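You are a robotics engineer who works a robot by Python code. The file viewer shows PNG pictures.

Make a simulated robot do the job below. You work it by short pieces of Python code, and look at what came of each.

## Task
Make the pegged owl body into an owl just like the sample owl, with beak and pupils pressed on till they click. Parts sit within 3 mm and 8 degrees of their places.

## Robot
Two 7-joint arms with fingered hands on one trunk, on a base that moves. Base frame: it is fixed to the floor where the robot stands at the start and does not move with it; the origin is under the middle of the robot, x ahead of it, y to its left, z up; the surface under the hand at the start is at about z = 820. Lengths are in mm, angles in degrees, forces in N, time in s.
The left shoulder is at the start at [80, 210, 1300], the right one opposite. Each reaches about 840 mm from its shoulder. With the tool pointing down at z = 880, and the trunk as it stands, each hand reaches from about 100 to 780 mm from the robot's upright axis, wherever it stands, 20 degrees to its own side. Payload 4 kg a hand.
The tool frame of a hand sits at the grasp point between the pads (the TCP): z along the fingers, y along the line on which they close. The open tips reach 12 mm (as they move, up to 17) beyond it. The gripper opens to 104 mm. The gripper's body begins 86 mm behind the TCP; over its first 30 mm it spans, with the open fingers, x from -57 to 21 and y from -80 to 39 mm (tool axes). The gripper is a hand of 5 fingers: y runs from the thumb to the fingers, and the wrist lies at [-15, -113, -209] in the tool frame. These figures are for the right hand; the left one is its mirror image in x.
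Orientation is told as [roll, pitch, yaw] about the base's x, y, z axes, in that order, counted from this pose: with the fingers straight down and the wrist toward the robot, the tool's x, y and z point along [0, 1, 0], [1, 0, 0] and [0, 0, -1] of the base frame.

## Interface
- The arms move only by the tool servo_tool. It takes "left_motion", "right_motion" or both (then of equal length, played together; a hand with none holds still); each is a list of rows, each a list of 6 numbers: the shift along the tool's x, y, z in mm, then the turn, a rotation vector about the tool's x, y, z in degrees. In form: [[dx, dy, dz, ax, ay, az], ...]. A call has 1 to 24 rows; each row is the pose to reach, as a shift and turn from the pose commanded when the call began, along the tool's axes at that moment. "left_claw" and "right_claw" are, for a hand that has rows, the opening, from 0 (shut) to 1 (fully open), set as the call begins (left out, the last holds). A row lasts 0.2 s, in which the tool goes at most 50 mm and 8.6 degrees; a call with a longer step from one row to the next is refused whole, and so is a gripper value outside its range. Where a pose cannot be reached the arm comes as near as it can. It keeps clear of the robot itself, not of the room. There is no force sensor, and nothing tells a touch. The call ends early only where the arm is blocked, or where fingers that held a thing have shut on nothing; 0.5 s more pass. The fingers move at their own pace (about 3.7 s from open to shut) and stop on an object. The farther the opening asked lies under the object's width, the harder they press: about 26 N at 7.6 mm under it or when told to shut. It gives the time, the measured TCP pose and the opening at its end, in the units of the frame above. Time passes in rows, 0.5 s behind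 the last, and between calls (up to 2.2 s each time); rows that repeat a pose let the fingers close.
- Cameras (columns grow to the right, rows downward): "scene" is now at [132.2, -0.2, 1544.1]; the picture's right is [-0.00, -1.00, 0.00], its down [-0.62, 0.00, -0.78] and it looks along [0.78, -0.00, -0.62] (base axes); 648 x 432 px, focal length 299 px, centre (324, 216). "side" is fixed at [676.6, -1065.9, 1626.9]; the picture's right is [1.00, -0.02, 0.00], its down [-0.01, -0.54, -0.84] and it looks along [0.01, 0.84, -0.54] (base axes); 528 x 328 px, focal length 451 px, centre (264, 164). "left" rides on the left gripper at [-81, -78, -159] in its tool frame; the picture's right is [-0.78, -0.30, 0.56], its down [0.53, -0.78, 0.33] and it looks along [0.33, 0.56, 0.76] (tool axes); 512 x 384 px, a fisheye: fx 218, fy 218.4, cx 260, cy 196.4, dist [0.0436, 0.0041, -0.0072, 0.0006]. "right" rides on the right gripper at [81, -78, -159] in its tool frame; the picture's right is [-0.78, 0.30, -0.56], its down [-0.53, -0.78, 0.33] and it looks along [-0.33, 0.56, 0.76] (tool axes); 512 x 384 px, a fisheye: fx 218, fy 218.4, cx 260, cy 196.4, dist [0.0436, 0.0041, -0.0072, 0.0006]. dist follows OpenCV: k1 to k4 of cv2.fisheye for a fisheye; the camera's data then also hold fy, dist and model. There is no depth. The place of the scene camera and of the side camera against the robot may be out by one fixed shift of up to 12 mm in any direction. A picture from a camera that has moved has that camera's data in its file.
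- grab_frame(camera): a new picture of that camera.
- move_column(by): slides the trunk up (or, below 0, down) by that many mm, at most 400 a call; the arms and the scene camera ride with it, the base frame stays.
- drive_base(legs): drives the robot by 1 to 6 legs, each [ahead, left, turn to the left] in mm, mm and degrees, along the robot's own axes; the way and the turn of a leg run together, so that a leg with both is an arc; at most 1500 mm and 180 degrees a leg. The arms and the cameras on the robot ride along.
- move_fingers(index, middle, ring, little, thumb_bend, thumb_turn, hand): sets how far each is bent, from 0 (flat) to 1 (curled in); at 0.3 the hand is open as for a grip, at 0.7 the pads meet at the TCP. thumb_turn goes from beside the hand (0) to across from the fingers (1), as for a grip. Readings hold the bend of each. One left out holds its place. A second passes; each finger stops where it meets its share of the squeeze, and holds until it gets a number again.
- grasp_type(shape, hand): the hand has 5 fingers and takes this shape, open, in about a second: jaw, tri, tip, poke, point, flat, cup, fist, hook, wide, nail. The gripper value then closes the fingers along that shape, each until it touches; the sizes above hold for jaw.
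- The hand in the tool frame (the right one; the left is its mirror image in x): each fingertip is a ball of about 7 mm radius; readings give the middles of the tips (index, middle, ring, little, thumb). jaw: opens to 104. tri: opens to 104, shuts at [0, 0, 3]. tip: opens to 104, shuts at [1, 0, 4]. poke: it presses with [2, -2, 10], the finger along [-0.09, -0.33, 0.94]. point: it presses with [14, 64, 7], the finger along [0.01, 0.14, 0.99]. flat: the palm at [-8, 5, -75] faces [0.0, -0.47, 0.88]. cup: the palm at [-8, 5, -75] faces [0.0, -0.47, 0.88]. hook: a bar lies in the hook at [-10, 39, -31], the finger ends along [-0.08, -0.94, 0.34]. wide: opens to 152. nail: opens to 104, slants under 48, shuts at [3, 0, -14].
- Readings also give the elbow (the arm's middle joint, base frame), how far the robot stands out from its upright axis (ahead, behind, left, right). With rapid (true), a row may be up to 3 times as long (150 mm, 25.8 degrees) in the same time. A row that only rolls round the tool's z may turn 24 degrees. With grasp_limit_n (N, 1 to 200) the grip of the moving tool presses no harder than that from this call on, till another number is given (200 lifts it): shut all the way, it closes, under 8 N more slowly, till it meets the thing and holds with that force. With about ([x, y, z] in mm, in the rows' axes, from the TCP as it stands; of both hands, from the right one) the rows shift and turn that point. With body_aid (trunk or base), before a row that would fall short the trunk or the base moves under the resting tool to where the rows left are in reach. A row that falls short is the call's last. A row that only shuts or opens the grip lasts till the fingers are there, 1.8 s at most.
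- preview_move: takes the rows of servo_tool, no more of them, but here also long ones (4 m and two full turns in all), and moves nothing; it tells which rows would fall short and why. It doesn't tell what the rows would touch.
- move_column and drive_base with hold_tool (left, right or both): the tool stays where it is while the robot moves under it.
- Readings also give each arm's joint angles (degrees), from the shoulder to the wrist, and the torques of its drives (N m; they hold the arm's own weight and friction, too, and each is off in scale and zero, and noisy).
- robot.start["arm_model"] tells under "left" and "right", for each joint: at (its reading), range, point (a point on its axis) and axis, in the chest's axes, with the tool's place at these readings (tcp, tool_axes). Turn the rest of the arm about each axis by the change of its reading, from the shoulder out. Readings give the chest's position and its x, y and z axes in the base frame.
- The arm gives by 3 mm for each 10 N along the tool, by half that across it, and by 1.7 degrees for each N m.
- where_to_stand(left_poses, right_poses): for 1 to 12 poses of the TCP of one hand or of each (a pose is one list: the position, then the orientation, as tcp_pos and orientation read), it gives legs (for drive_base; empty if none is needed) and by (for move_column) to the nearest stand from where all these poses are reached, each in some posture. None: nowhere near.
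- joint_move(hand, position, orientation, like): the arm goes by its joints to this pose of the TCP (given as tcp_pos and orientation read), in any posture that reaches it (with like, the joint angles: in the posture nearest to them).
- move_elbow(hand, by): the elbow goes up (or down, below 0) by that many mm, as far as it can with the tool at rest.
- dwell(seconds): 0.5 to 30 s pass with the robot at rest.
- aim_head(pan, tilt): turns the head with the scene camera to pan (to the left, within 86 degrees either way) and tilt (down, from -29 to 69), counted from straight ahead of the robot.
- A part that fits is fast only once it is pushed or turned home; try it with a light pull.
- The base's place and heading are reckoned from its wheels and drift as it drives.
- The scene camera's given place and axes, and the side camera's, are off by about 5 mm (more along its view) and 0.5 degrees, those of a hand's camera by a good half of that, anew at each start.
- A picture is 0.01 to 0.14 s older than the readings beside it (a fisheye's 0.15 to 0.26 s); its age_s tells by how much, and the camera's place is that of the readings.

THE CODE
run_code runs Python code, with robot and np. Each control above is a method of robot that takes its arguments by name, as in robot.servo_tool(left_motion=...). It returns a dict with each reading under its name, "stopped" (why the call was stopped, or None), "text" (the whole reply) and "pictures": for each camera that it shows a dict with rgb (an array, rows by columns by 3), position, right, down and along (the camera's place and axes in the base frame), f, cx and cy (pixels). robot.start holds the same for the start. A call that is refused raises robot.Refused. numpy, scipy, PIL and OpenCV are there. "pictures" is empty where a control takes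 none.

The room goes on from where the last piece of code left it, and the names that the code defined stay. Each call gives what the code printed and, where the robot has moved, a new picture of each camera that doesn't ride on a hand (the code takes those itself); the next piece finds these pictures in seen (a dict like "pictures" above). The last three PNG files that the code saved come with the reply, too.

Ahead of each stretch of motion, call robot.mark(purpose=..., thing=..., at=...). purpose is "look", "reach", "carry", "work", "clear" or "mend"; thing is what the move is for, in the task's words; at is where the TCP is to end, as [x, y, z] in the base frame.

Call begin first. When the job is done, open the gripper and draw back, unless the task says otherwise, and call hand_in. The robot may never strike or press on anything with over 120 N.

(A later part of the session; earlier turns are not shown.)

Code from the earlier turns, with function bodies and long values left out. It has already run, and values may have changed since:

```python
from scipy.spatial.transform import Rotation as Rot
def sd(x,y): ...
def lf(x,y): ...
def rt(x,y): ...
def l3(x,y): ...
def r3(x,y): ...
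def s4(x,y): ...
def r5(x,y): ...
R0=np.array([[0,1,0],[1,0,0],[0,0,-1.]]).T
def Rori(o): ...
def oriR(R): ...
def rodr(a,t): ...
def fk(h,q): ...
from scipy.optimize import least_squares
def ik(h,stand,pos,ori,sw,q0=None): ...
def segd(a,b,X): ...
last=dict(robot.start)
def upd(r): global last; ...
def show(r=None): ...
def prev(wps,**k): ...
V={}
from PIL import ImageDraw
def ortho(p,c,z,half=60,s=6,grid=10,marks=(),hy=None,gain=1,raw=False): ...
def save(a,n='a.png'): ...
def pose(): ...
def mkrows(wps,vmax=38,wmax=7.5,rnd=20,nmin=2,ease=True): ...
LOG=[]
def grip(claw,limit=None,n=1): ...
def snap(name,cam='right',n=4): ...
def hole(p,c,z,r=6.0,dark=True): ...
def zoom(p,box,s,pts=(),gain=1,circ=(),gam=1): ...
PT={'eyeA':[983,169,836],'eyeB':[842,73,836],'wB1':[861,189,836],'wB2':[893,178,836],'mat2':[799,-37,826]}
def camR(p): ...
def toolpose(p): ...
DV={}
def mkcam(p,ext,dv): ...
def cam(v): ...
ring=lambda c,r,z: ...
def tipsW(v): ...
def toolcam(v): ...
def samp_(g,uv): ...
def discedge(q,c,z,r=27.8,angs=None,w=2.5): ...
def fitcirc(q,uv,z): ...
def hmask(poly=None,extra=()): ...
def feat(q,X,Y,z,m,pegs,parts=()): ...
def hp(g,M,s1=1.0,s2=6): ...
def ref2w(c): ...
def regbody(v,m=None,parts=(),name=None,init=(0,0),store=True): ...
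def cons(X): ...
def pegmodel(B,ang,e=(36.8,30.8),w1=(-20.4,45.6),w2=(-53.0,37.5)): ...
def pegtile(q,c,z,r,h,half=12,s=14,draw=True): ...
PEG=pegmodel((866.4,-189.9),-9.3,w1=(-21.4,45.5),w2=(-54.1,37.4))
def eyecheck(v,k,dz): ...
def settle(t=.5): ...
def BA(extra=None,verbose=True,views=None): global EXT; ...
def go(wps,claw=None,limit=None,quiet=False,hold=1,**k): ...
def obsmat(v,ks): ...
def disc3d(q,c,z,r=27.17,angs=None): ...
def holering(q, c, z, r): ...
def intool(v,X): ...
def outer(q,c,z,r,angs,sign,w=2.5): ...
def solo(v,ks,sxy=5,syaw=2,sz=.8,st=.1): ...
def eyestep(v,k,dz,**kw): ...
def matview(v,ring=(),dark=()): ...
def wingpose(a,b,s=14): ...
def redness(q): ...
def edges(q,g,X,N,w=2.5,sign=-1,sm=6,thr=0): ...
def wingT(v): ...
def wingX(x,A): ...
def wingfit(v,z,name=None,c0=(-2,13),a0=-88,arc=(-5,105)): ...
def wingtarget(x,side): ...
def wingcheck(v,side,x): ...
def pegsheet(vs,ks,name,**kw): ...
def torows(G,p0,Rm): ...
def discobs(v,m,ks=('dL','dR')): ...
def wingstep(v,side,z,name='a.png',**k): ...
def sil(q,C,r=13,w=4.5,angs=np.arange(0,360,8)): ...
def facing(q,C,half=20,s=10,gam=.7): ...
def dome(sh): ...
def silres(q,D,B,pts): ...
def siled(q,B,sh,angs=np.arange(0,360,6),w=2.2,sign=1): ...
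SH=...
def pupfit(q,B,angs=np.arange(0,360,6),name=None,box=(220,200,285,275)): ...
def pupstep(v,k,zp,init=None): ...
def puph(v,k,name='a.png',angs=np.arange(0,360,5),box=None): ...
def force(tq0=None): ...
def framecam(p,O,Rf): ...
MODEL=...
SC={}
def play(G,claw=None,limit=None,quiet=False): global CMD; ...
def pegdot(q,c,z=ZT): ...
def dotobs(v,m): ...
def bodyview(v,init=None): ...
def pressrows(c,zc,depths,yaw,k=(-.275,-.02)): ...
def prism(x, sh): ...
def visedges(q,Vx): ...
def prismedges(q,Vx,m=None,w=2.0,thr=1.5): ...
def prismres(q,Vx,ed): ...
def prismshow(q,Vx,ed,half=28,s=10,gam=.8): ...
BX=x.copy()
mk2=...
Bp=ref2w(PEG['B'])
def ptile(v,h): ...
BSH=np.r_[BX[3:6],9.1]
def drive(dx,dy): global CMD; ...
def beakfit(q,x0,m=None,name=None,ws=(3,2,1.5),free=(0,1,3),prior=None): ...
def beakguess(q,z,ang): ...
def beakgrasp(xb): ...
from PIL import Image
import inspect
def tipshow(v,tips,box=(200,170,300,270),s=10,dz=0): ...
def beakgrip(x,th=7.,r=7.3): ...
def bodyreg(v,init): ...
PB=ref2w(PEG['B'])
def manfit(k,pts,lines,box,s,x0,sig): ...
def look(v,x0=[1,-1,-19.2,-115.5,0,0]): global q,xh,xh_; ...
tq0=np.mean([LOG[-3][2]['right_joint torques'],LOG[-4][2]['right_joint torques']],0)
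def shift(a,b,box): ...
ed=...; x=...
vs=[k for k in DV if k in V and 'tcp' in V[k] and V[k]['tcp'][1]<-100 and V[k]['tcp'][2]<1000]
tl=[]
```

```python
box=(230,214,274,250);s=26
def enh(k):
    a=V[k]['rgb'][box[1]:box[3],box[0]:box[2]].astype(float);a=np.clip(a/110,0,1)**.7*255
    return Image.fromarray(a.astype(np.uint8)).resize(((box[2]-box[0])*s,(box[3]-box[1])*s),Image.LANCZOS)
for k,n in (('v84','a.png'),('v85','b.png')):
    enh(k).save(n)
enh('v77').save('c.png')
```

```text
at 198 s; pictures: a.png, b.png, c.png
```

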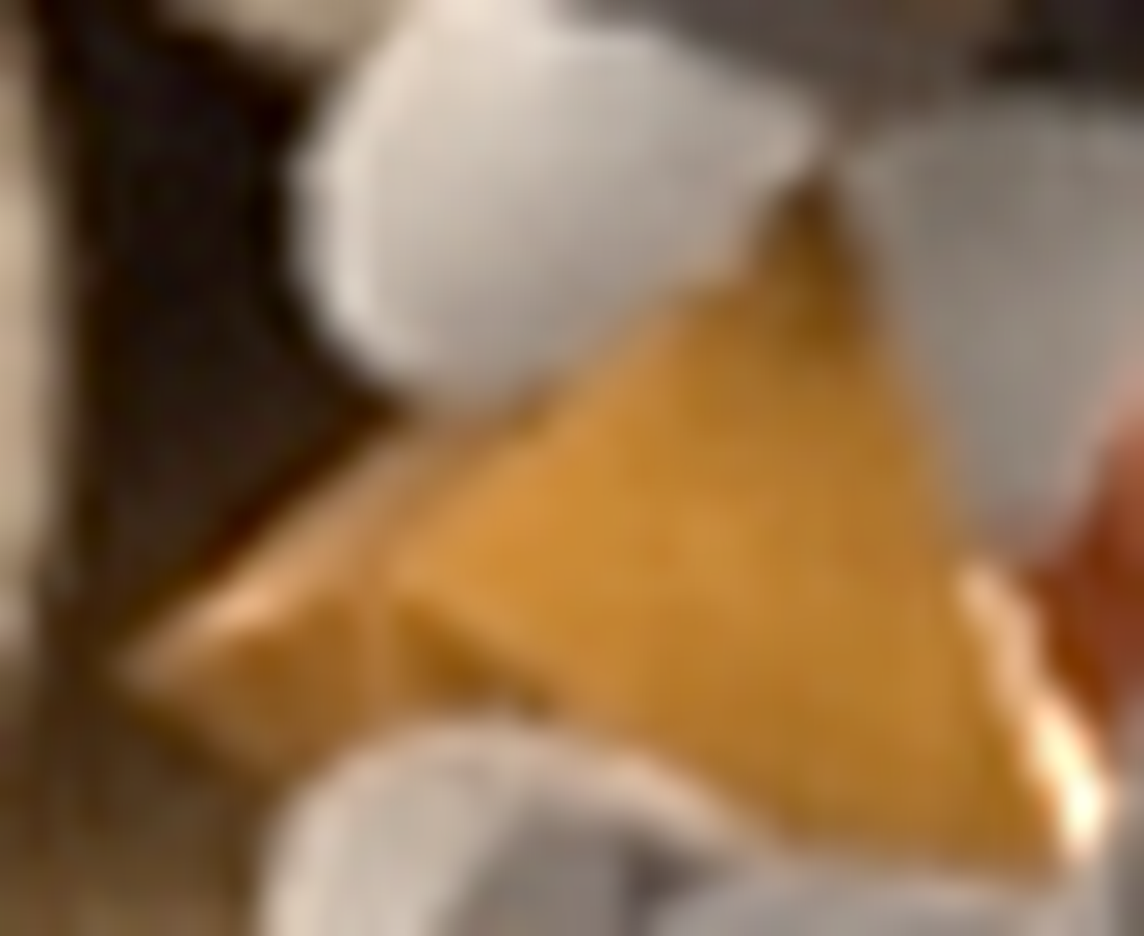

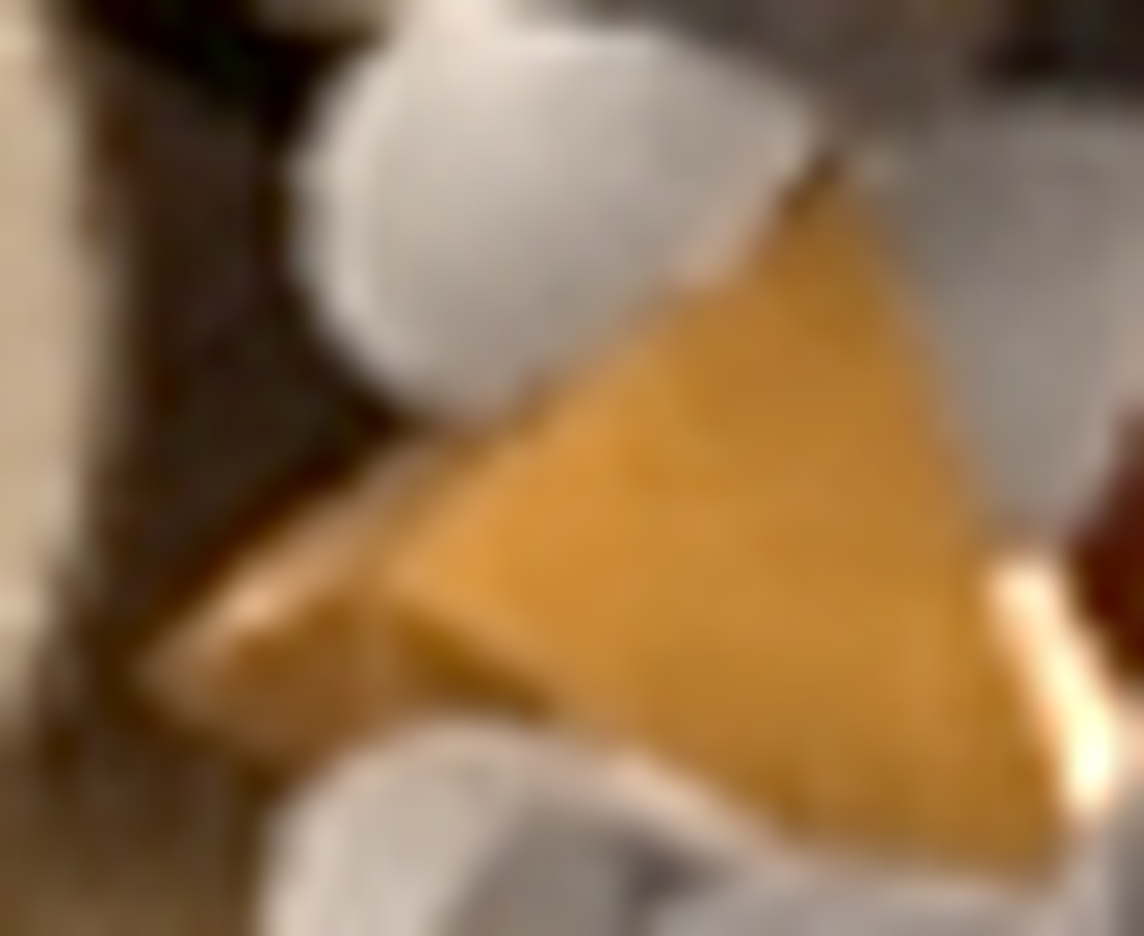

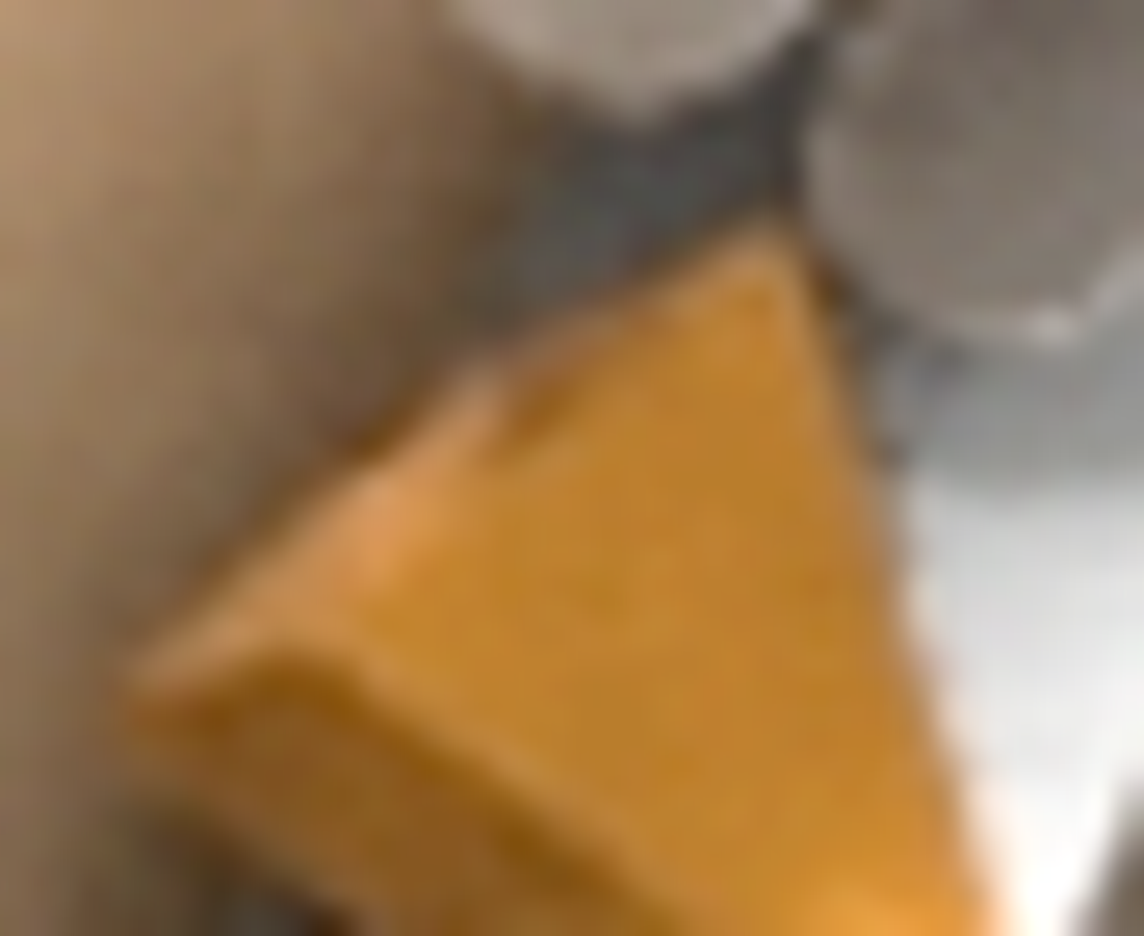

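```python
def L(ac,ab,bc,bv,abb,bcb): return [(3,5,p,.3) for p in ac]+[(3,4,p,.4) for p in ab]+[(4,5,p,.25) for p in bc]+[(1,4,p,.3) for p in bv]+[(0,1,p,.3) for p in abb]+[(1,2,p,.4) for p in bcb]
LM={'v84':L([(858,230),(940,490),(975,610),(1050,820)],[(760,235),(570,400),(440,500)],[(420,603),(530,680)],[(250,632)],[(200,595),(370,440)],[(170,718),(250,775)]),
'v85':L([(870,225),(960,480),(995,610),(1065,820)],[(765,230),(570,400),(440,505)],[(420,608),(530,682)],[(265,630)],[(215,600),(390,450)],[(180,720),(260,770)]),
'v77':L([(815,280),(890,550),(990,890)],[(560,425)],[(370,705),(640,890)],[(210,680)],[(210,585),(420,420)],[(180,795),(350,915)])}
for k,z0 in (('v77',-20.6),('v84',-19),('v85',-18.3)):
    for sg in (.01,4): x=manfit(k,[],LM[k],box[:2],26,np.array([0,-1.5,z0,-117,0,0]),np.array([5,5,.3,5,sg,sg]))
for k in ('v84','v85'): print(k,R0@intool(k,np.r_[PB[:2],858.4]))
```

```text
v77 [  -1.88   -0.65  -20.51 -116.65    0.     -0.  ] [0.19 0.21 0.29 0.7  0.01 0.01] [-2.2 -0.6  0.6 -0.6  1.2  0.1  1.1  1.8  0.9 -0.1 -0.1 -0.4  0.2  0.3  0.1  0.  -0. ]
v77 [  -1.46   -0.44  -20.55 -116.04    1.89   -1.73] [0.31 0.28 0.3  0.74 1.23 0.91] [-1.1 -0.2  0.2  0.5  0.6 -0.8  0.4  0.9 -0.3  0.7  0.6 -0.3  0.2  0.2  0.2  0.5 -0.4]
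v84 [   0.81   -1.16  -19.01 -116.06    0.      0.  ] [0.21 0.19 0.29 0.73 0.01 0.01] [-0.2  0.4  1.   0.4 -0.7 -0.6  0.3 -2.3 -2.4  2.   0.3  1.3  2.4  2.5  0.2  0.1 -0.   0.2  0.   0. ]
v84 [  -0.07   -0.57  -18.9  -115.68    2.7     3.18] [0.31 0.27 0.3  0.83 0.97 0.83] [-1.5 -0.5  0.2 -0.1 -0.6  0.   1.4 -0.  -0.5  1.2  0.5  0.9  1.2  1.2 -0.   0.2  0.3  0.3  0.7  0.8]
v85 [   0.64   -1.32  -18.24 -115.62   -0.      0.  ] [0.21 0.2  0.29 0.72 0.01 0.01] [-0.4 -0.8  0.3  0.5  0.2  0.4  1.2 -1.1 -1.5  1.2  0.  -0.2  2.3  1.9  0.1  0.   0.2  0.3 -0.   0. ]
v85 [   0.07   -1.23  -18.19 -115.96    0.21    2.12] [0.31 0.28 0.3  0.81 0.99 0.85] [-1.3 -1.3  0.   0.5  0.   0.3  1.1  0.1 -0.4  1.   0.6  0.4  1.4  1.   0.   0.1  0.4  0.2  0.1  0.5]
v84 [  0.61  -1.44 -19.41]
v85 [  1.81  -1.7  -17.44]
at 198 s; pictures: none, as the robot has not moved
```

```python
play([[867.4,-184.4,873.6,0,0,-73.7],[867.4,-185.1,873.6,0,0,-73.7],[867.4,-185.6,873.2,0,0,-73.7],[867.4,-185.6,872.6,0,0,-73.7]])
print(force(tq0))
snap('v86',n=8);q=bodyreg('v86',DV['v85'][:2]);print('T',q['T'],oriR(q['R']),R0@intool('v86',np.r_[PB[:2],858.4]))
save(np.hstack([zoom(V[k],(225,200,290,270),11,gam=.55) for k in ['v85','v86']]),'b.png')
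```

```text
t 199.1 stop None pos [867.5, -185.5, 875.1] ori [0.1, -0.1, -73.7] w 11.2 elbow [516.6, -61.4, 1091.4] q [26.2, 24.2, 25.2, 63.1, -46.3, -74.3, 77.2] tq [0.73, 13.48, -0.87, 5.35, -1.03, 0.35, 0.11] chest [218.2, -12.9, 1369.9]
  cmd [ 867.4 -185.6  872.6    0.     0.   -73.7] err [ 0.1  0.1  2.5  0.1 -0.1  0. ] tips [[9.2, 8.5, 4.6], [-8.9, 12.1, 4.1], [-1.1, -15.4, 2.5]]
[ 0.87 -1.22 -1.58]
v86 reg [ 0.43 -2.14  1.96  0.79] ncc 0.808 n 2890
dL [ 1.67 -2.59] 27.16 (np.float64(0.12), 60); dR [ 1.6  -1.93] 27.28 (np.float64(0.15), 29); 
L1 [ 2.1  -2.39]; L2 [ 2.21 -1.99]; 
solo v86 [-3.28 -2.69  0.77 -0.06  0.    0.3 ] cost 3.7 4 T-cmd [-1.65 -2.53  2.93]
v86 reg [ 0.04  0.15  0.7  -0.05] ncc 0.865 n 2810
dL [-0.04 -0.11] 27.29 (np.float64(0.09), 60); dR [0.08 0.18] 27.43 (np.float64(0.14), 29); 
L1 [ 0.   -0.09]; L2 [-0.02  0.12]; 
solo v86 [-3.28 -2.69  0.76 -0.07 -0.    0.32] cost 3.2 4 T-cmd [-1.65 -2.54  2.92]
T [ 865.75 -188.14  875.52] [  0.15  -0.28 -73.36] [  0.25  -1.38 -17.12]
at 199 s; pictures: scene, side, b.png
```

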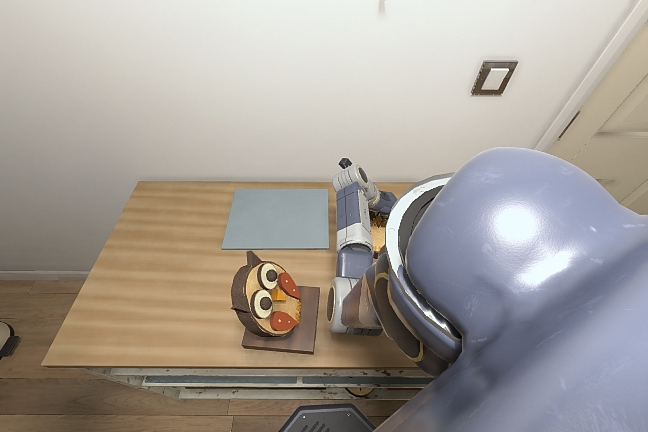

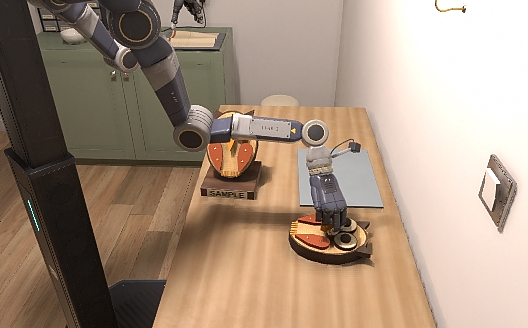

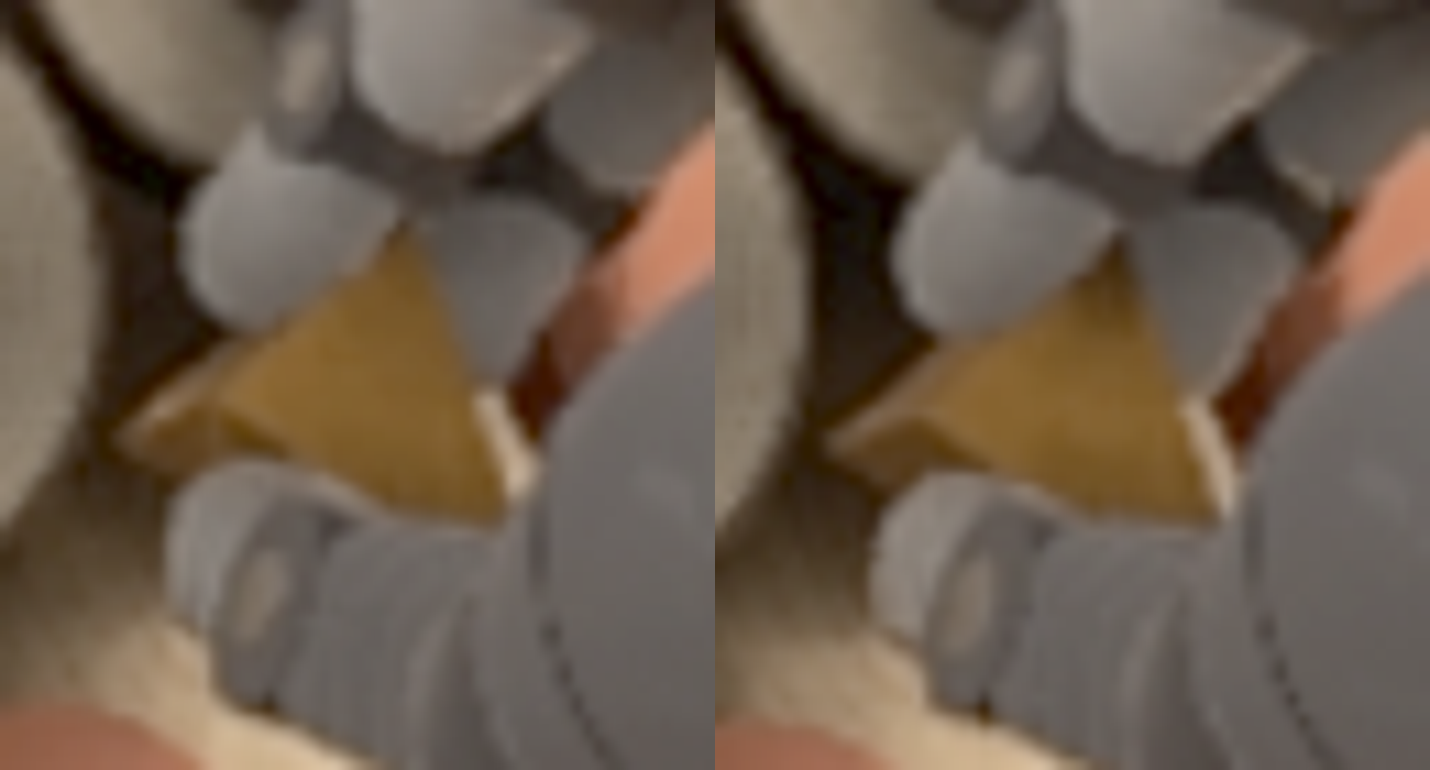

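```python
enh('v86').save('a.png')
for n,b in dict(Bbot=(233,235,240,243),Btop=(241,232,250,240),A=(257,218,266,228),AC=(262,226,270,236),index=(240,215,250,230),middle=(268,215,278,224),thumb=(239,241,256,258)).items(): print(n,shift('v85','v86',b))
snap('v86b',n=8);print(V['v86b'].get('age_s'),shift('v86','v86b',(170,200,230,260)))
r=robot.grab_frame(camera='right');print(r['text'][:600])
```

```text
Bbot [-0.6   1.    0.16]
Btop [-1.02  1.32  0.04]
A [-0.28  1.49  0.15]
AC [-0.6   0.44  0.03]
index [-0.21  1.18  0.02]
middle [-0.17  0.69  0.03]
thumb [-0.52  1.18 -0.02]
0.199 [-0.    0.    0.01]
taken
at 199 s; pictures: a.png
```

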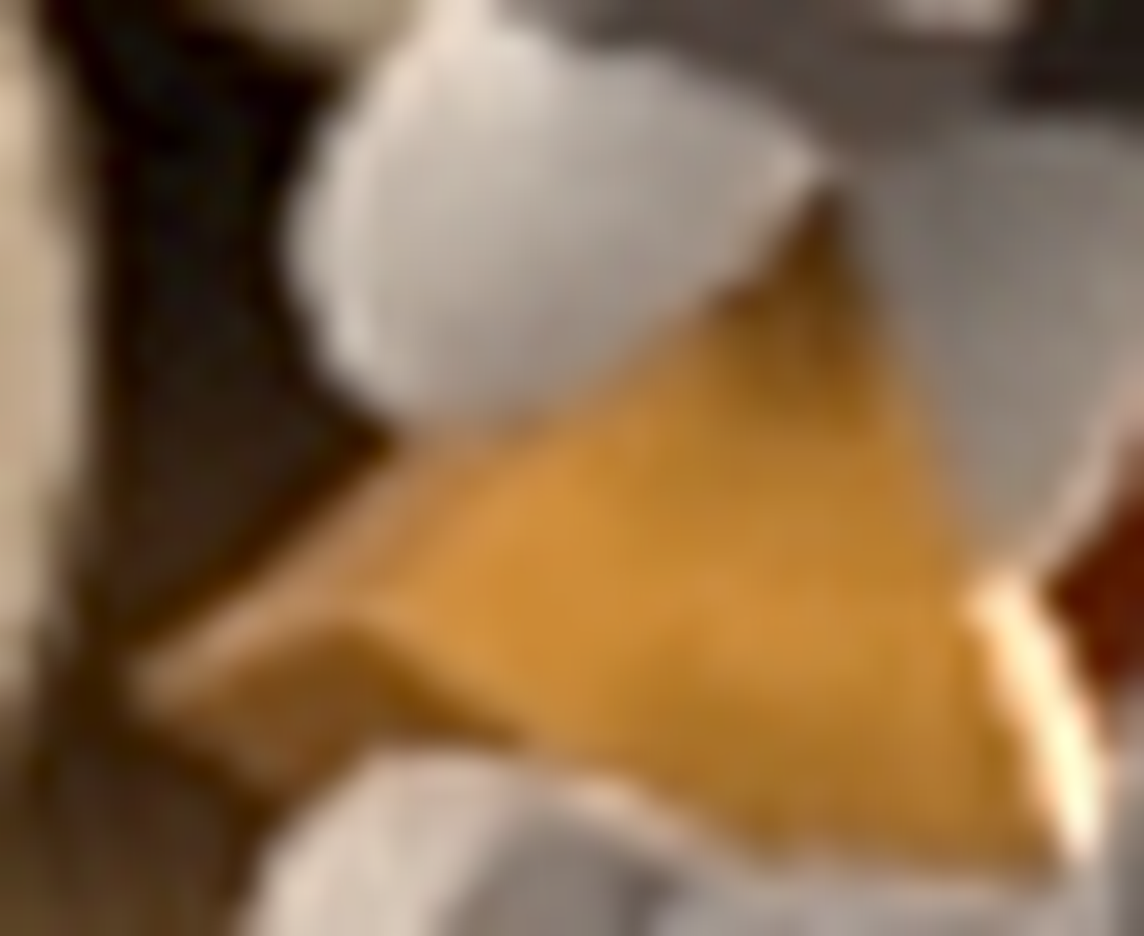

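```python
play([[867.4,-185.8,873.8,0,0,-73.7],[867.4,-186.0,874.8,0,0,-73.7],[867.4,-186.1,875.3,0,0,-73.7]])
print(force(tq0))
snap('v87',n=8);q=bodyreg('v87',DV['v86'][:2]);print('T',q['T'],oriR(q['R']),R0@intool('v87',np.r_[PB[:2],858.4]))
BOX=dict(Bbot=(233,235,240,243),Btop=(241,232,250,240),A=(257,218,266,228),index=(240,215,250,230),middle=(268,215,278,224),thumb=(239,241,256,258))
for n,b in BOX.items(): print(n,shift('v86','v87',b))
enh('v87').save('a.png')
```

```text
t 200.2 stop None pos [866.0, -186.7, 877.0] ori [0.2, -0.1, -73.7] w 11.1 elbow [516.6, -61.4, 1091.4] q [26.2, 24.2, 25.3, 63.7, -46.1, -74.6, 76.8] tq [0.14, 14.81, -0.99, 5.54, -1.04, 0.15, 0.09] chest [218.0, -12.7, 1370.0]
  cmd [ 867.4 -186.1  875.3    0.     0.   -73.7] err [-1.4 -0.6  1.7  0.2 -0.1  0. ] tips [[10.0, 10.0, 4.4], [-7.4, 13.2, 3.9], [-1.1, -15.4, 2.5]]
[-0.41  0.01  0.59]
v87 reg [-0.02  1.3  -1.17 -1.6 ] ncc 0.714 n 2858
dL [-1.65  1.43] 27.3 (np.float64(0.09), 60); dR [-1.6   1.54] 27.32 (np.float64(0.16), 30); 
L1 [-1.86  1.48]; L2 [-1.89  1.89]; 
solo v87 [-1.64 -4.44 -0.43 -0.07  0.01  0.07] cost 4.9 4 T-cmd [-2.05 -3.84  1.17]
v87 reg [-0.08  0.15  0.83  0.24] ncc 0.856 n 2911
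dL [ 0.01 -0.09] 27.23 (np.float64(0.08), 60); dR [0.18 0.15] 27.22 (np.float64(0.16), 30); 
L1 [-0.08 -0.17]; L2 [-0.02  0.21]; 
solo v87 [-1.66 -4.44 -0.44 -0.08  0.01  0.05] cost 5.4 4 T-cmd [-2.08 -3.85  1.17]
T [ 865.32 -189.95  876.47] [  0.2   -0.31 -73.46] [ -1.38  -0.48 -18.06]
Bbot [-0.62 -0.4  -0.12]
Btop [-0.17 -0.68 -0.02]
A [ 0.52 -0.5   0.  ]
index [ 0.46 -0.34 -0.04]
middle [-0.48 -0.44  0.01]
thumb [-0.22 -0.52  0.  ]
at 200 s; pictures: scene, side, a.png
```

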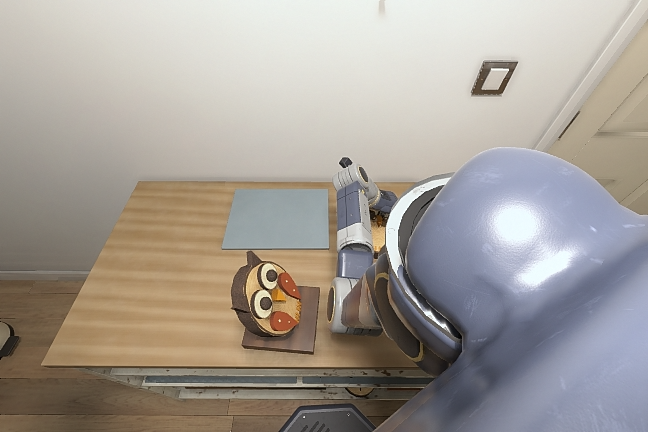

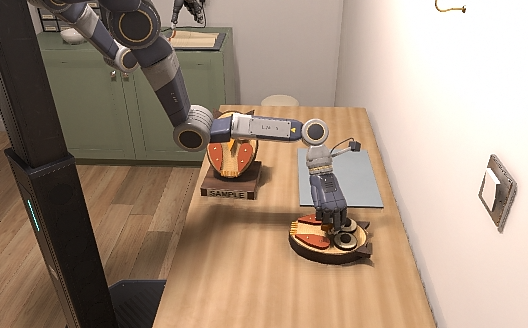

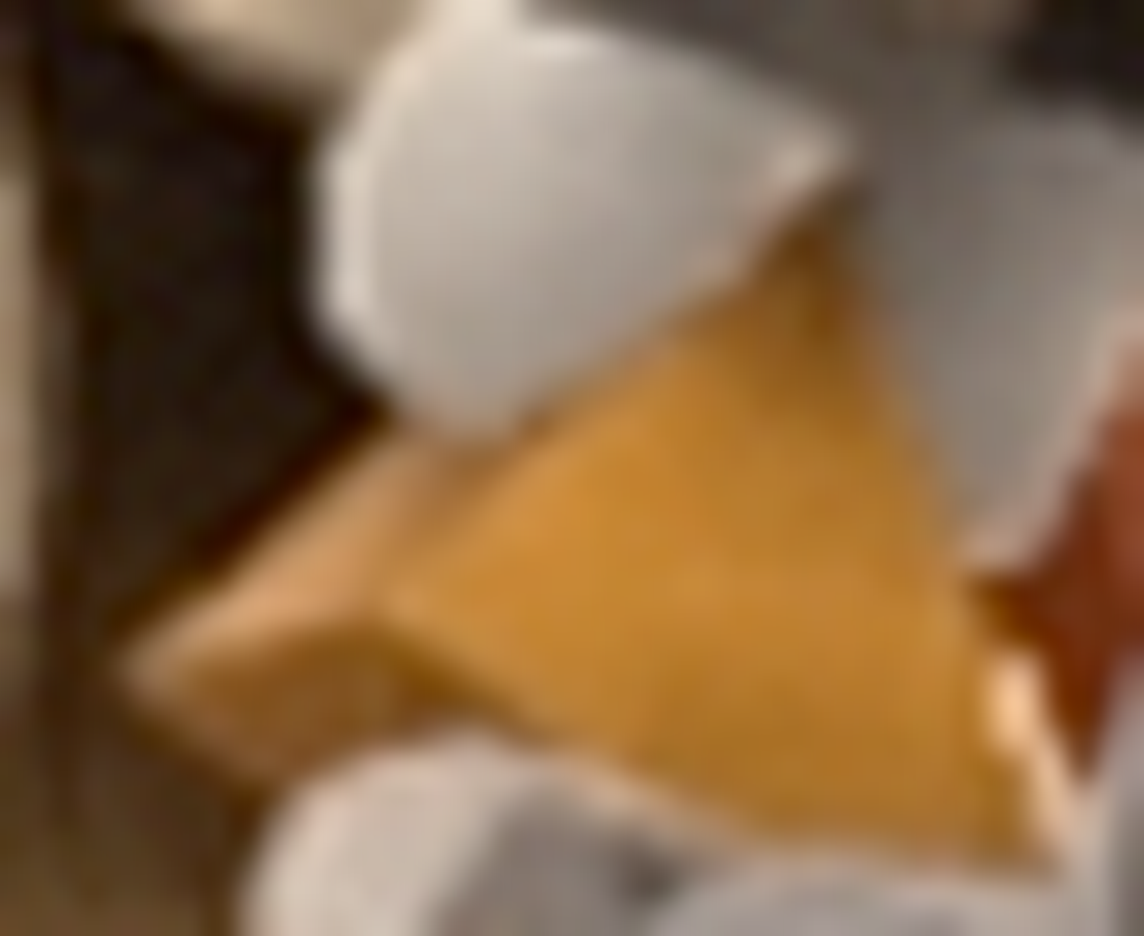

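```python
LM['v87']=L([(865,250),(935,490),(975,610),(1045,840)],[(775,240),(570,405),(445,510)],[(420,632),(510,705)],[(250,640)],[(200,600),(370,440)],[(165,722),(245,780)])
for sg in (.01,4): x=manfit('v87',[],LM['v87'],box[:2],26,np.array([0,-1.5,-18.3,-117,0,0]),np.array([5,5,.3,5,sg,sg]))
play([[867.4,-186.0,z_,0,0,-73.7] for z_ in (874.5,873.7,872.9,872.2,871.8)])
print(force(tq0))
snap('v88',n=8);q=bodyreg('v88',DV['v87'][:2]);print('T',q['T'],oriR(q['R']),R0@intool('v88',np.r_[PB[:2],858.4]))
for n,b in BOX.items(): print(n,shift('v87','v88',b))
enh('v88').save('a.png')
```

```text
v87 [  -0.25   -0.8   -18.23 -116.4     0.      0.  ] [0.21 0.19 0.29 0.72 0.01 0.01] [-1.2 -0.1 -0.1  0.6 -1.  -0.2 -0.  -1.3 -0.3  1.6  0.6  2.3  1.4  1.5 -0.   0.1  0.2  0.1  0.   0. ]
v87 [  -0.45   -0.31  -18.19 -115.71    2.45    0.68] [0.31 0.28 0.3  0.81 1.   0.84] [-1.3 -0.4 -0.5  0.1 -0.8  0.6  1.1 -0.5  0.3  0.9  0.1  1.2  1.1  1.2 -0.1  0.2  0.4  0.3  0.6  0.2]
t 201.5 stop None pos [866.5, -185.1, 872.4] ori [0.2, -0.1, -73.7] w 10.5 elbow [516.6, -61.4, 1091.4] q [26.2, 24.2, 25.2, 62.9, -46.3, -74.1, 77.4] tq [0.38, 13.95, -0.96, 5.34, -1.06, 0.41, 0.1] chest [217.9, -12.7, 1370.0]
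  cmd [ 867.4 -186.   871.8    0.     0.   -73.7] err [-0.9  0.9  0.6  0.2 -0.1  0. ] tips [[10.0, 10.0, 4.4], [-7.4, 13.2, 3.9], [-1.1, -15.4, 2.5]]
[ 0.98 -0.86 -1.14]
v88 reg [ 0.78 -0.58  0.52 -0.65] ncc 0.867 n 2843
dL [ 0.48 -0.8 ] 27.23 (np.float64(0.1), 60); dR [ 0.82 -0.23] 27.06 (np.float64(0.11), 29); 
L1 [ 0.58 -0.59]; L2 [ 0.88 -0.21]; 
solo v88 [-2.21 -3.84  0.24 -0.08  0.07  0.08] cost 10.2 4 T-cmd [-2.16 -3.51  1.32]
v88 reg [ 0.12 -0.01  0.6  -0.34] ncc 0.865 n 2828
dL [-0.14 -0.24] 27.26 (np.float64(0.08), 60); dR [0.25 0.21] 27.12 (np.float64(0.12), 29); 
L1 [-0.13 -0.09]; L2 [0.11 0.23]; 
solo v88 [-2.19 -3.83  0.26 -0.08  0.07  0.09] cost 10.2 4 T-cmd [-2.14 -3.5   1.34]
T [ 865.26 -189.5   873.14] [  0.18  -0.39 -73.5 ] [ -0.93  -0.52 -14.74]
Bbot [ 0.6  -0.14  0.11]
Btop [ 0.1   0.03 -0.04]
A [ 0.02  0.01 -0.02]
index [ 0.14 -0.3  -0.01]
middle [-0.03  0.03 -0.04]
thumb [ 0.06  0.06 -0.02]
at 202 s; pictures: scene, side, a.png
```

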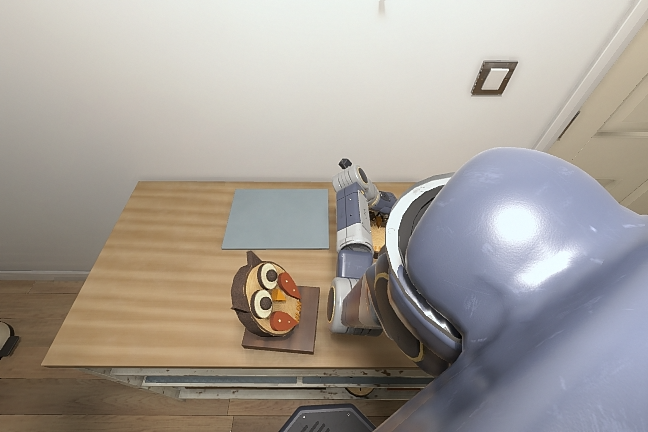

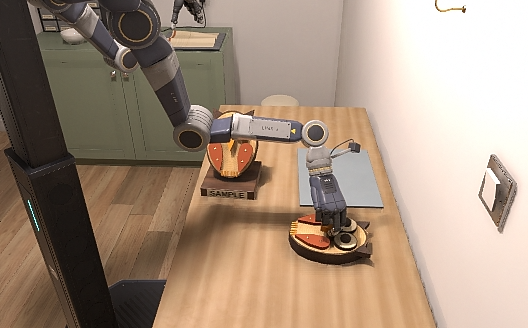

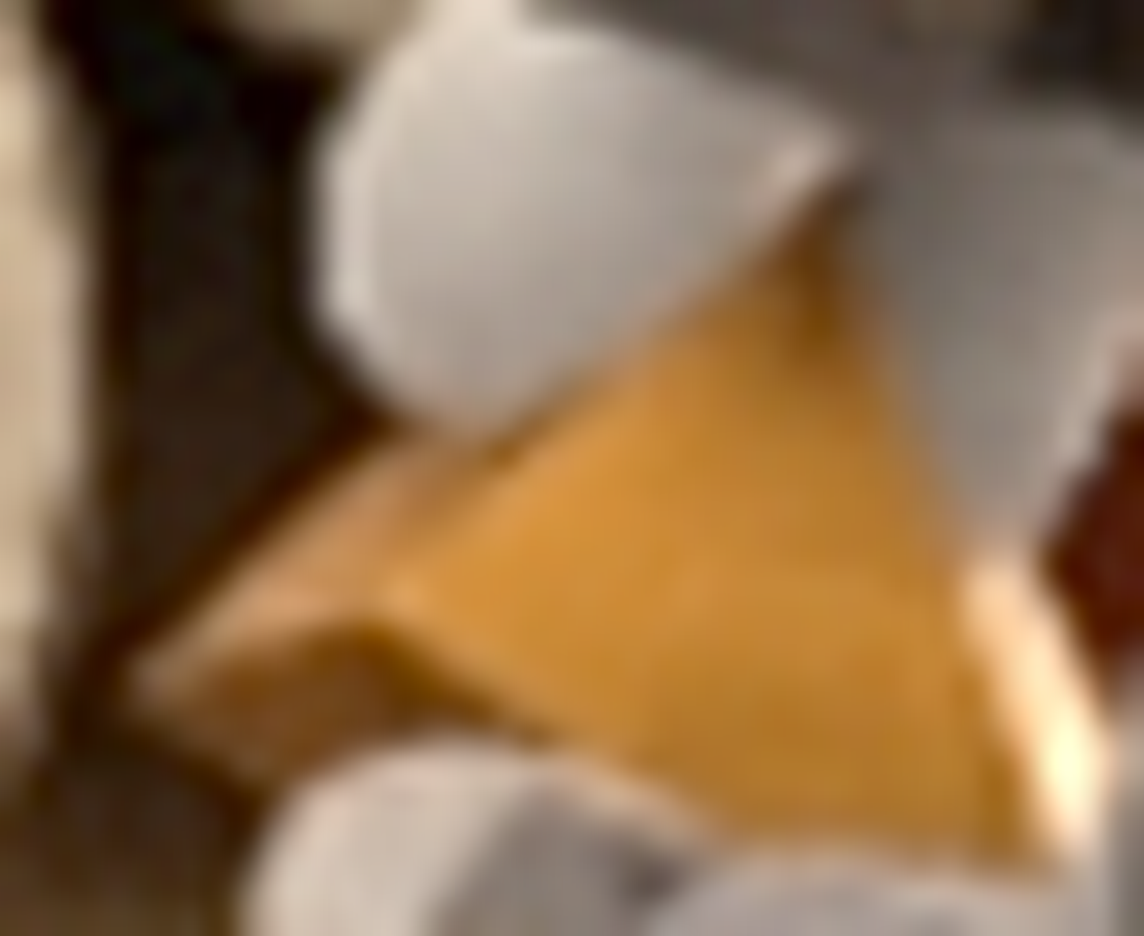

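```python
play([[867.3,-185.9,z_,0,0,-73.7] for z_ in (871.,870.2,869.5)])
print(force(tq0))
snap('v89',n=8);q=bodyreg('v89',DV['v88'][:2]);print('T',q['T'],oriR(q['R']),R0@intool('v89',np.r_[PB[:2],858.4]))
for n,b in BOX.items(): print(n,shift('v88','v89',b))
enh('v89').save('a.png')
for i,(c_,m_,r) in enumerate(LOG):
    if m_[2]-c_[2]>3 or (r['right_gripper_width']<1 and r['right_shape']=='tri'): print(i,round(r['time'],1),c_,(m_-c_).round(1),r['right_joint torques'],r['right_joint angles'],[r['right_fingertips'][j] for j in (0,1,4)])
```

```text
t 202.5 stop None pos [866.4, -185.1, 870.7] ori [0.2, -0.1, -73.6] w 10.5 elbow [517.7, -63.6, 1088.4] q [26.2, 24.0, 25.2, 62.8, -46.3, -73.8, 77.6] tq [0.36, 13.52, -0.76, 5.71, -0.98, 0.21, 0.05] chest [218.0, -12.7, 1370.0]
  cmd [ 867.3 -185.9  869.5    0.     0.   -73.7] err [-0.9  0.8  1.2  0.2 -0.1  0.1] tips [[10.0, 10.0, 4.4], [-7.4, 13.2, 3.9], [-1.1, -15.4, 2.5]]
[-0.13 -0.5  -0.38]
v89 reg [-0.23 -1.34  1.11 -0.78] ncc 0.859 n 2820
dL [-0.47 -1.55] 27.39 (np.float64(0.08), 59); dR [-0.36 -1.48] 27.27 (np.float64(0.08), 28); 
L1 [-0.68 -1.1 ]; L2 [-0.76 -0.88]; 
solo v89 [-1.82 -2.95 -0.82 -0.06  0.04  0.14] cost 5.2 4 T-cmd [-2.04 -3.27  0.96]
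v89 reg [ 0.09 -0.04  0.72 -0.3 ] ncc 0.86 n 2777
dL [-0.08 -0.19] 27.25 (np.float64(0.09), 59); dR [0.14 0.12] 27.21 (np.float64(0.08), 29); 
L1 [-0.07 -0.01]; L2 [0.01 0.14]; 
solo v89 [-1.78 -2.93 -0.79 -0.06  0.04  0.17] cost 4.4 4 T-cmd [-2.01 -3.25  1.  ]
T [ 865.29 -189.15  870.5 ] [  0.21  -0.38 -73.45] [ -0.59  -0.65 -12.09]
Bbot [ 0.79 -0.44  0.08]
Btop [-0.03  0.13  0.17]
A [ 0.   -0.07  0.06]
index [0.12 0.07 0.13]
middle [0.02 0.04 0.08]
thumb [ 0.04 -0.02  0.11]
2 14.7 [844.2  72.2 835.8   0.    0.   15. ] [-0.3 -0.2  4.2  0.2 -0.6 -0.1] [-0.09, 9.42, -0.24, 3.42, 0.13, 0.45, 0.1] [17.2, 12.8, 5.3, 82.0, -6.7, -57.5, 9.2] [[9.4, 42.7, 4.1], [-9.7, 40.7, 3.0], [-0.4, -44.3, 3.1]]
49 106.4 [ 898.78 -225.    897.      0.      0.     -5.  ] [-1.8 -2.3 -2.7  0.2 -0.1  0.1] [0.44, 14.62, -0.77, 5.71, 0.42, 0.89, 0.07] [44.0, 23.9, 27.3, 81.7, 3.1, -68.4, -22.8] [[8.5, 4.2, 4.4], [-8.8, 4.2, 3.1], [0.5, -1.3, 2.1]]
50 108.1 [ 898.78 -225.    883.      0.      0.     -5.  ] [-4.  -0.7  6.8 -0.1 -0.2 -0.1] [-1.69, 10.14, -1.42, 1.29, 0.89, 0.84, 0.16] [43.7, 23.5, 27.3, 80.7, 2.7, -67.0, -22.4] [[9.9, 2.7, 3.0], [-9.0, 3.1, 2.0], [0.7, 0.6, 1.3]]
51 109.2 [ 895.28 -225.6   877.      0.      0.     -5.  ] [-1.2 -0.5 11.8  0.  -0.8 -0.1] [-0.56, 2.6, -0.39, -1.33, -0.27, -0.83, -0.06] [43.7, 22.9, 27.3, 81.1, 3.3, -66.3, -22.6] [[9.9, 2.7, 3.0], [-9.0, 3.1, 2.0], [0.4, 1.9, 1.1]]
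52 110.3 [ 892.78 -226.    870.      0.      0.     -5.  ] [ 1.1 -0.1 18.7 -0.1 -1.3 -0.2] [-0.11, -3.21, 0.2, -4.27, -1.23, -2.0, -0.17] [43.7, 22.6, 27.4, 81.1, 3.7, -65.6, -22.7] [[9.9, 2.7, 3.0], [-9.0, 3.1, 2.0], [0.4, 1.9, 1.1]]
53 111.4 [ 890.28 -226.4   861.      0.      0.     -5.  ] [ 2.9 -0.5 27.5  0.1 -2.3 -0.3] [0.45, -12.51, 0.9, -10.0, -2.59, -3.76, -0.41] [43.7, 22.1, 27.5, 81.0, 4.5, -64.2, -22.9] [[9.9, 2.7, 3.0], [-9.0, 3.1, 2.0], [1.6, 2.2, 1.0]]
54 112.7 [ 899.  -225.2  897.     0.     0.    -5. ] [-3.2 -0.7 -1.  -0.1  0.2  0.1] [0.64, 15.17, -0.71, 5.8, 0.39, 0.81, 0.06] [44.0, 24.1, 27.2, 81.6, 2.6, -68.8, -22.5] [[9.9, 2.7, 3.0], [-9.0, 3.1, 2.0], [1.3, 2.7, 1.0]]
74 150.6 [ 908.55 -164.15  897.      0.      0.     -5.  ] [-3.6 -0.9 -1.7  0.   0.1  0. ] [0.46, 14.35, -0.61, 5.75, 0.25, 0.99, 0.07] [36.9, 22.5, 23.2, 83.1, -2.1, -67.4, -11.0] [[9.0, 3.1, 3.9], [-9.7, 3.3, 3.7], [-0.4, -6.6, 2.7]]
75 153.3 [ 901.15 -165.01  863.      0.      0.     -5.  ] [ 1.1  2.5 25.  -0.3 -1.6 -0.2] [0.95, -7.55, 1.0, -6.94, -1.23, -2.59, -0.17] [36.6, 20.7, 23.2, 82.2, -1.5, -63.4, -10.7] [[9.2, 2.5, 4.2], [-9.2, -1.0, 2.2], [0.1, -0.1, 1.2]]
76 154.7 [ 908.85 -164.45  897.      0.      0.     -5.  ] [-3.1  0.9 -0.6 -0.1  0.1 -0.1] [0.35, 14.33, -0.63, 5.46, 0.19, 1.02, 0.1] [36.9, 22.4, 23.1, 83.4, -2.1, -67.6, -10.9] [[9.2, 2.5, 4.2], [-9.2, -1.0, 2.2], [0.1, -0.1, 1.2]]
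95 197.9 [ 867.4 -183.7  872.2    0.     0.   -73.7] [-0.7 -0.1  4.3  0.2 -0.4  0.1] [0.26, 12.3, -0.62, 4.11, -0.28, 0.04, 0.03] [25.8, 24.3, 25.1, 63.2, -46.4, -74.6, 77.6] [[8.6, 10.5, 3.8], [-8.7, 13.6, 4.6], [-1.1, -15.4, 2.5]]
at 203 s; pictures: scene, side, a.png
```

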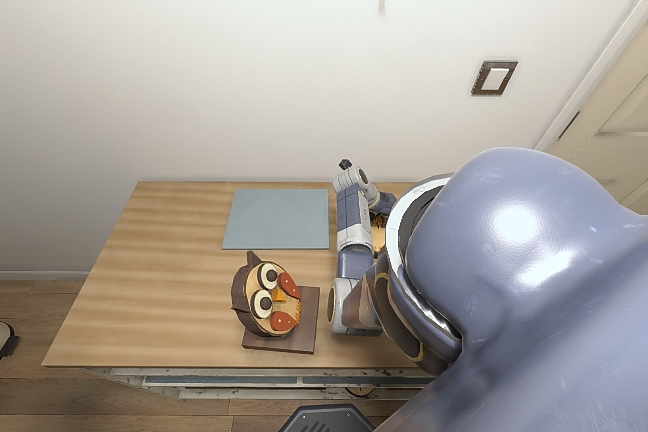

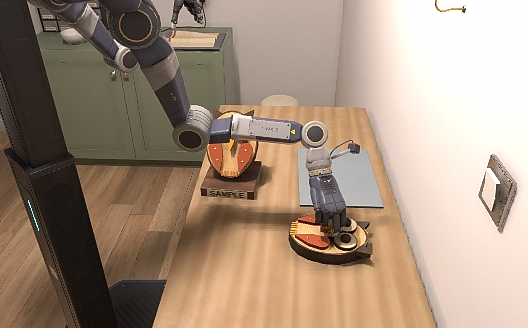

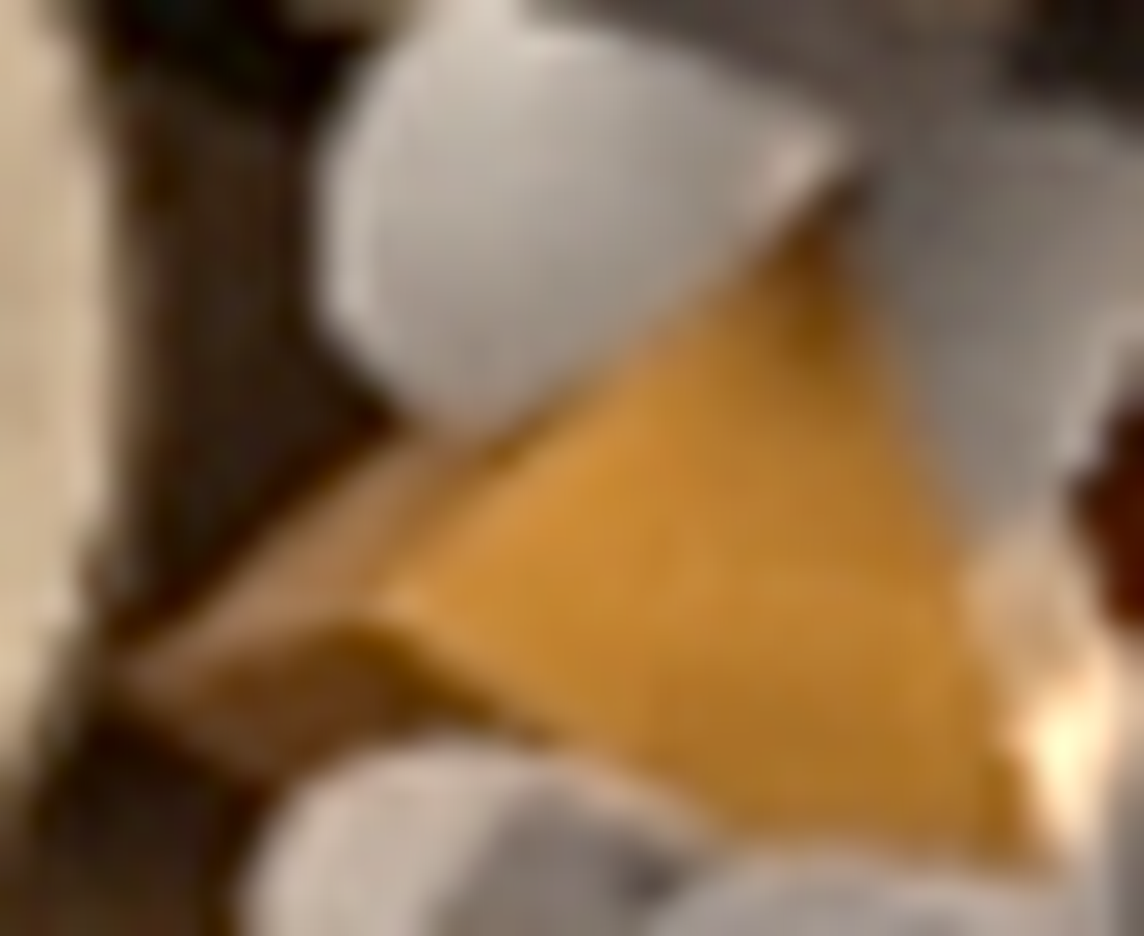

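```python
def jac(r):
    qj=np.array(r['right_joint angles']);A=np.array(r['chest axes']).T;J=[]
    for i in range(7):
        a=fk('right',qj+np.eye(7)[i]*.05);b=fk('right',qj-np.eye(7)[i]*.05)
        J.append(np.r_[A@(a[0]-b[0])/.1,A@np.degrees(Rot.from_matrix(a[1]@b[1].T).as_rotvec())/.1])
    return np.array(J).T
D=[(50,49),(51,49),(52,49),(53,49),(75,74),(95,94),(2,1)]
grp=[0,0,1,1,2,2,2]
def res(c):
    o=[]
    for i,j in D:
        r=LOG[i][2];dt=np.array(r['right_joint torques'])-LOG[j][2]['right_joint torques']
        e=LOG[i][1]-LOG[i][0]-([-2.3,-.7,0,0,0,0] if i<90 else [-.5,0,1,.2,-.1,.1])
        o.append((-jac(r)@(np.exp(c)[grp]*dt)-e)/[1,1,1,.3,.3,.3])
    return np.concatenate(o)
s_=least_squares(res,np.log([.05,.1,.3]));cj=np.exp(s_.x)[grp];print(cj,s_.fun.reshape(-1,6).round(1))
for r in (LOG[53][2],last):
    J=jac(r);C=J@np.diag(cj)@J[:3].T*np.degrees(1)/1000;print(C.round(3))
```

```text
[0.01 0.01 0.2  0.2  0.   0.   0.  ] [[ 3.2 -2.6 -0.6 -0.6 -2.1 -0.7]
 [ 2.3 -2.8 -1.1 -1.9 -2.  -0.3]
 [ 1.7 -3.7 -3.4 -2.5 -2.3  0.1]
 [ 2.8 -4.8 -3.2 -4.8 -2.7  0.2]
 [ 3.9 -4.8 -5.1 -1.1 -3.6  0.5]
 [ 1.5  0.1 -1.4 -0.1  0.   0.1]
 [-1.1 -0.3 -2.1 -0.3  1.1  0.3]]
[[ 0.11  0.08  0.19]
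 [ 0.08  0.38 -0.11]
 [ 0.19 -0.11  0.59]
 [-0.01 -0.01 -0.04]
 [-0.02  0.02 -0.07]
 [ 0.02  0.06 -0.01]]
[[ 0.24  0.08  0.31]
 [ 0.08  0.23 -0.01]
 [ 0.31 -0.01  0.48]
 [-0.01 -0.01 -0.01]
 [-0.05  0.01 -0.07]
 [ 0.02  0.05  0.  ]]
at 203 s; pictures: none, as the robot has not moved
```

```python
JJ={i:jac(LOG[i][2]) for i,j in D}
from scipy.optimize import nnls
for grp in ([0,0,0,1,2,2,2],[0,1,2,3,4,5,6]):
    Gm=np.eye(max(grp)+1)[grp];A_=[];b_=[]
    for i,j in D:
        dt=np.array(LOG[i][2]['right_joint torques'])-LOG[j][2]['right_joint torques'];w_=1/np.array([1,1,1,.3,.3,.3])
        e=LOG[i][1]-LOG[i][0]-([-2.3,-.7,0,0,0,0] if i<90 else [-.5,0,1,.2,-.1,.1])
        A_.append(w_[:,None]*(-JJ[i]*dt)@Gm);b_.append(e*w_)
    A_=np.vstack(A_);b_=np.concatenate(b_);n_=Gm.shape[1]
    c_,_=nnls(np.vstack([A_,np.eye(n_)/.1]),np.r_[b_,np.ones(n_)]);cj=Gm@c_;print((cj*1000).round(),(A_@c_-b_).reshape(-1,6).round(1))
    for r in (LOG[53][2],last):
        J=jac(r);C=J@np.diag(cj)@J[:3].T*np.degrees(1)/1000;print((C[:,2]*100).round(1),(np.diag(C)*100).round())
```

```text
[ 23.  23.  23. 171.   0.   0.   0.] [[ 3.5 -2.  -0.9 -0.6 -1.9 -0.3]
 [ 2.8 -2.8 -1.3 -1.6 -1.9 -0.4]
 [ 2.3 -4.1 -3.6 -1.9 -2.2 -0.3]
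 [ 3.7 -5.4 -3.7 -4.  -2.5 -0.4]
 [ 4.6 -5.6 -5.5 -0.4 -3.3 -0.2]
 [ 1.4  0.  -1.5  0.   0.1 -0.1]
 [-1.2 -0.2 -2.3 -0.3  1.2  0.3]]
[ 19.1 -13.2  56.   -2.7  -7.2  -1.1] [10. 17. 56.]
[28.  -4.5 43.3 -0.2 -6.8 -0.8] [21. 13. 43.]
[  0.   0. 263. 218. 349.   0. 153.] [[ 2.7 -3.4 -0.6 -1.2 -2.  -0.9]
 [ 1.9 -2.  -1.1 -1.4 -2.3 -0.2]
 [ 1.5 -1.8 -3.1 -1.1 -3.   0.4]
 [ 2.8 -1.3 -2.4 -2.3 -4.1  0.8]
 [ 3.  -3.  -4.9  0.1 -4.1  0.9]
 [ 1.4 -0.9 -0.9 -1.1  0.   0.2]
 [-0.9 -0.7 -1.9 -0.6  0.9  0.2]]
[19.4 -4.3 62.5 -2.1 -8.6 -0.1] [14. 69. 62.]
[ 31.4 -13.6  56.9  -4.9  -7.7   1.1] [23. 49. 57.]
at 203 s; pictures: none, as the robot has not moved
```

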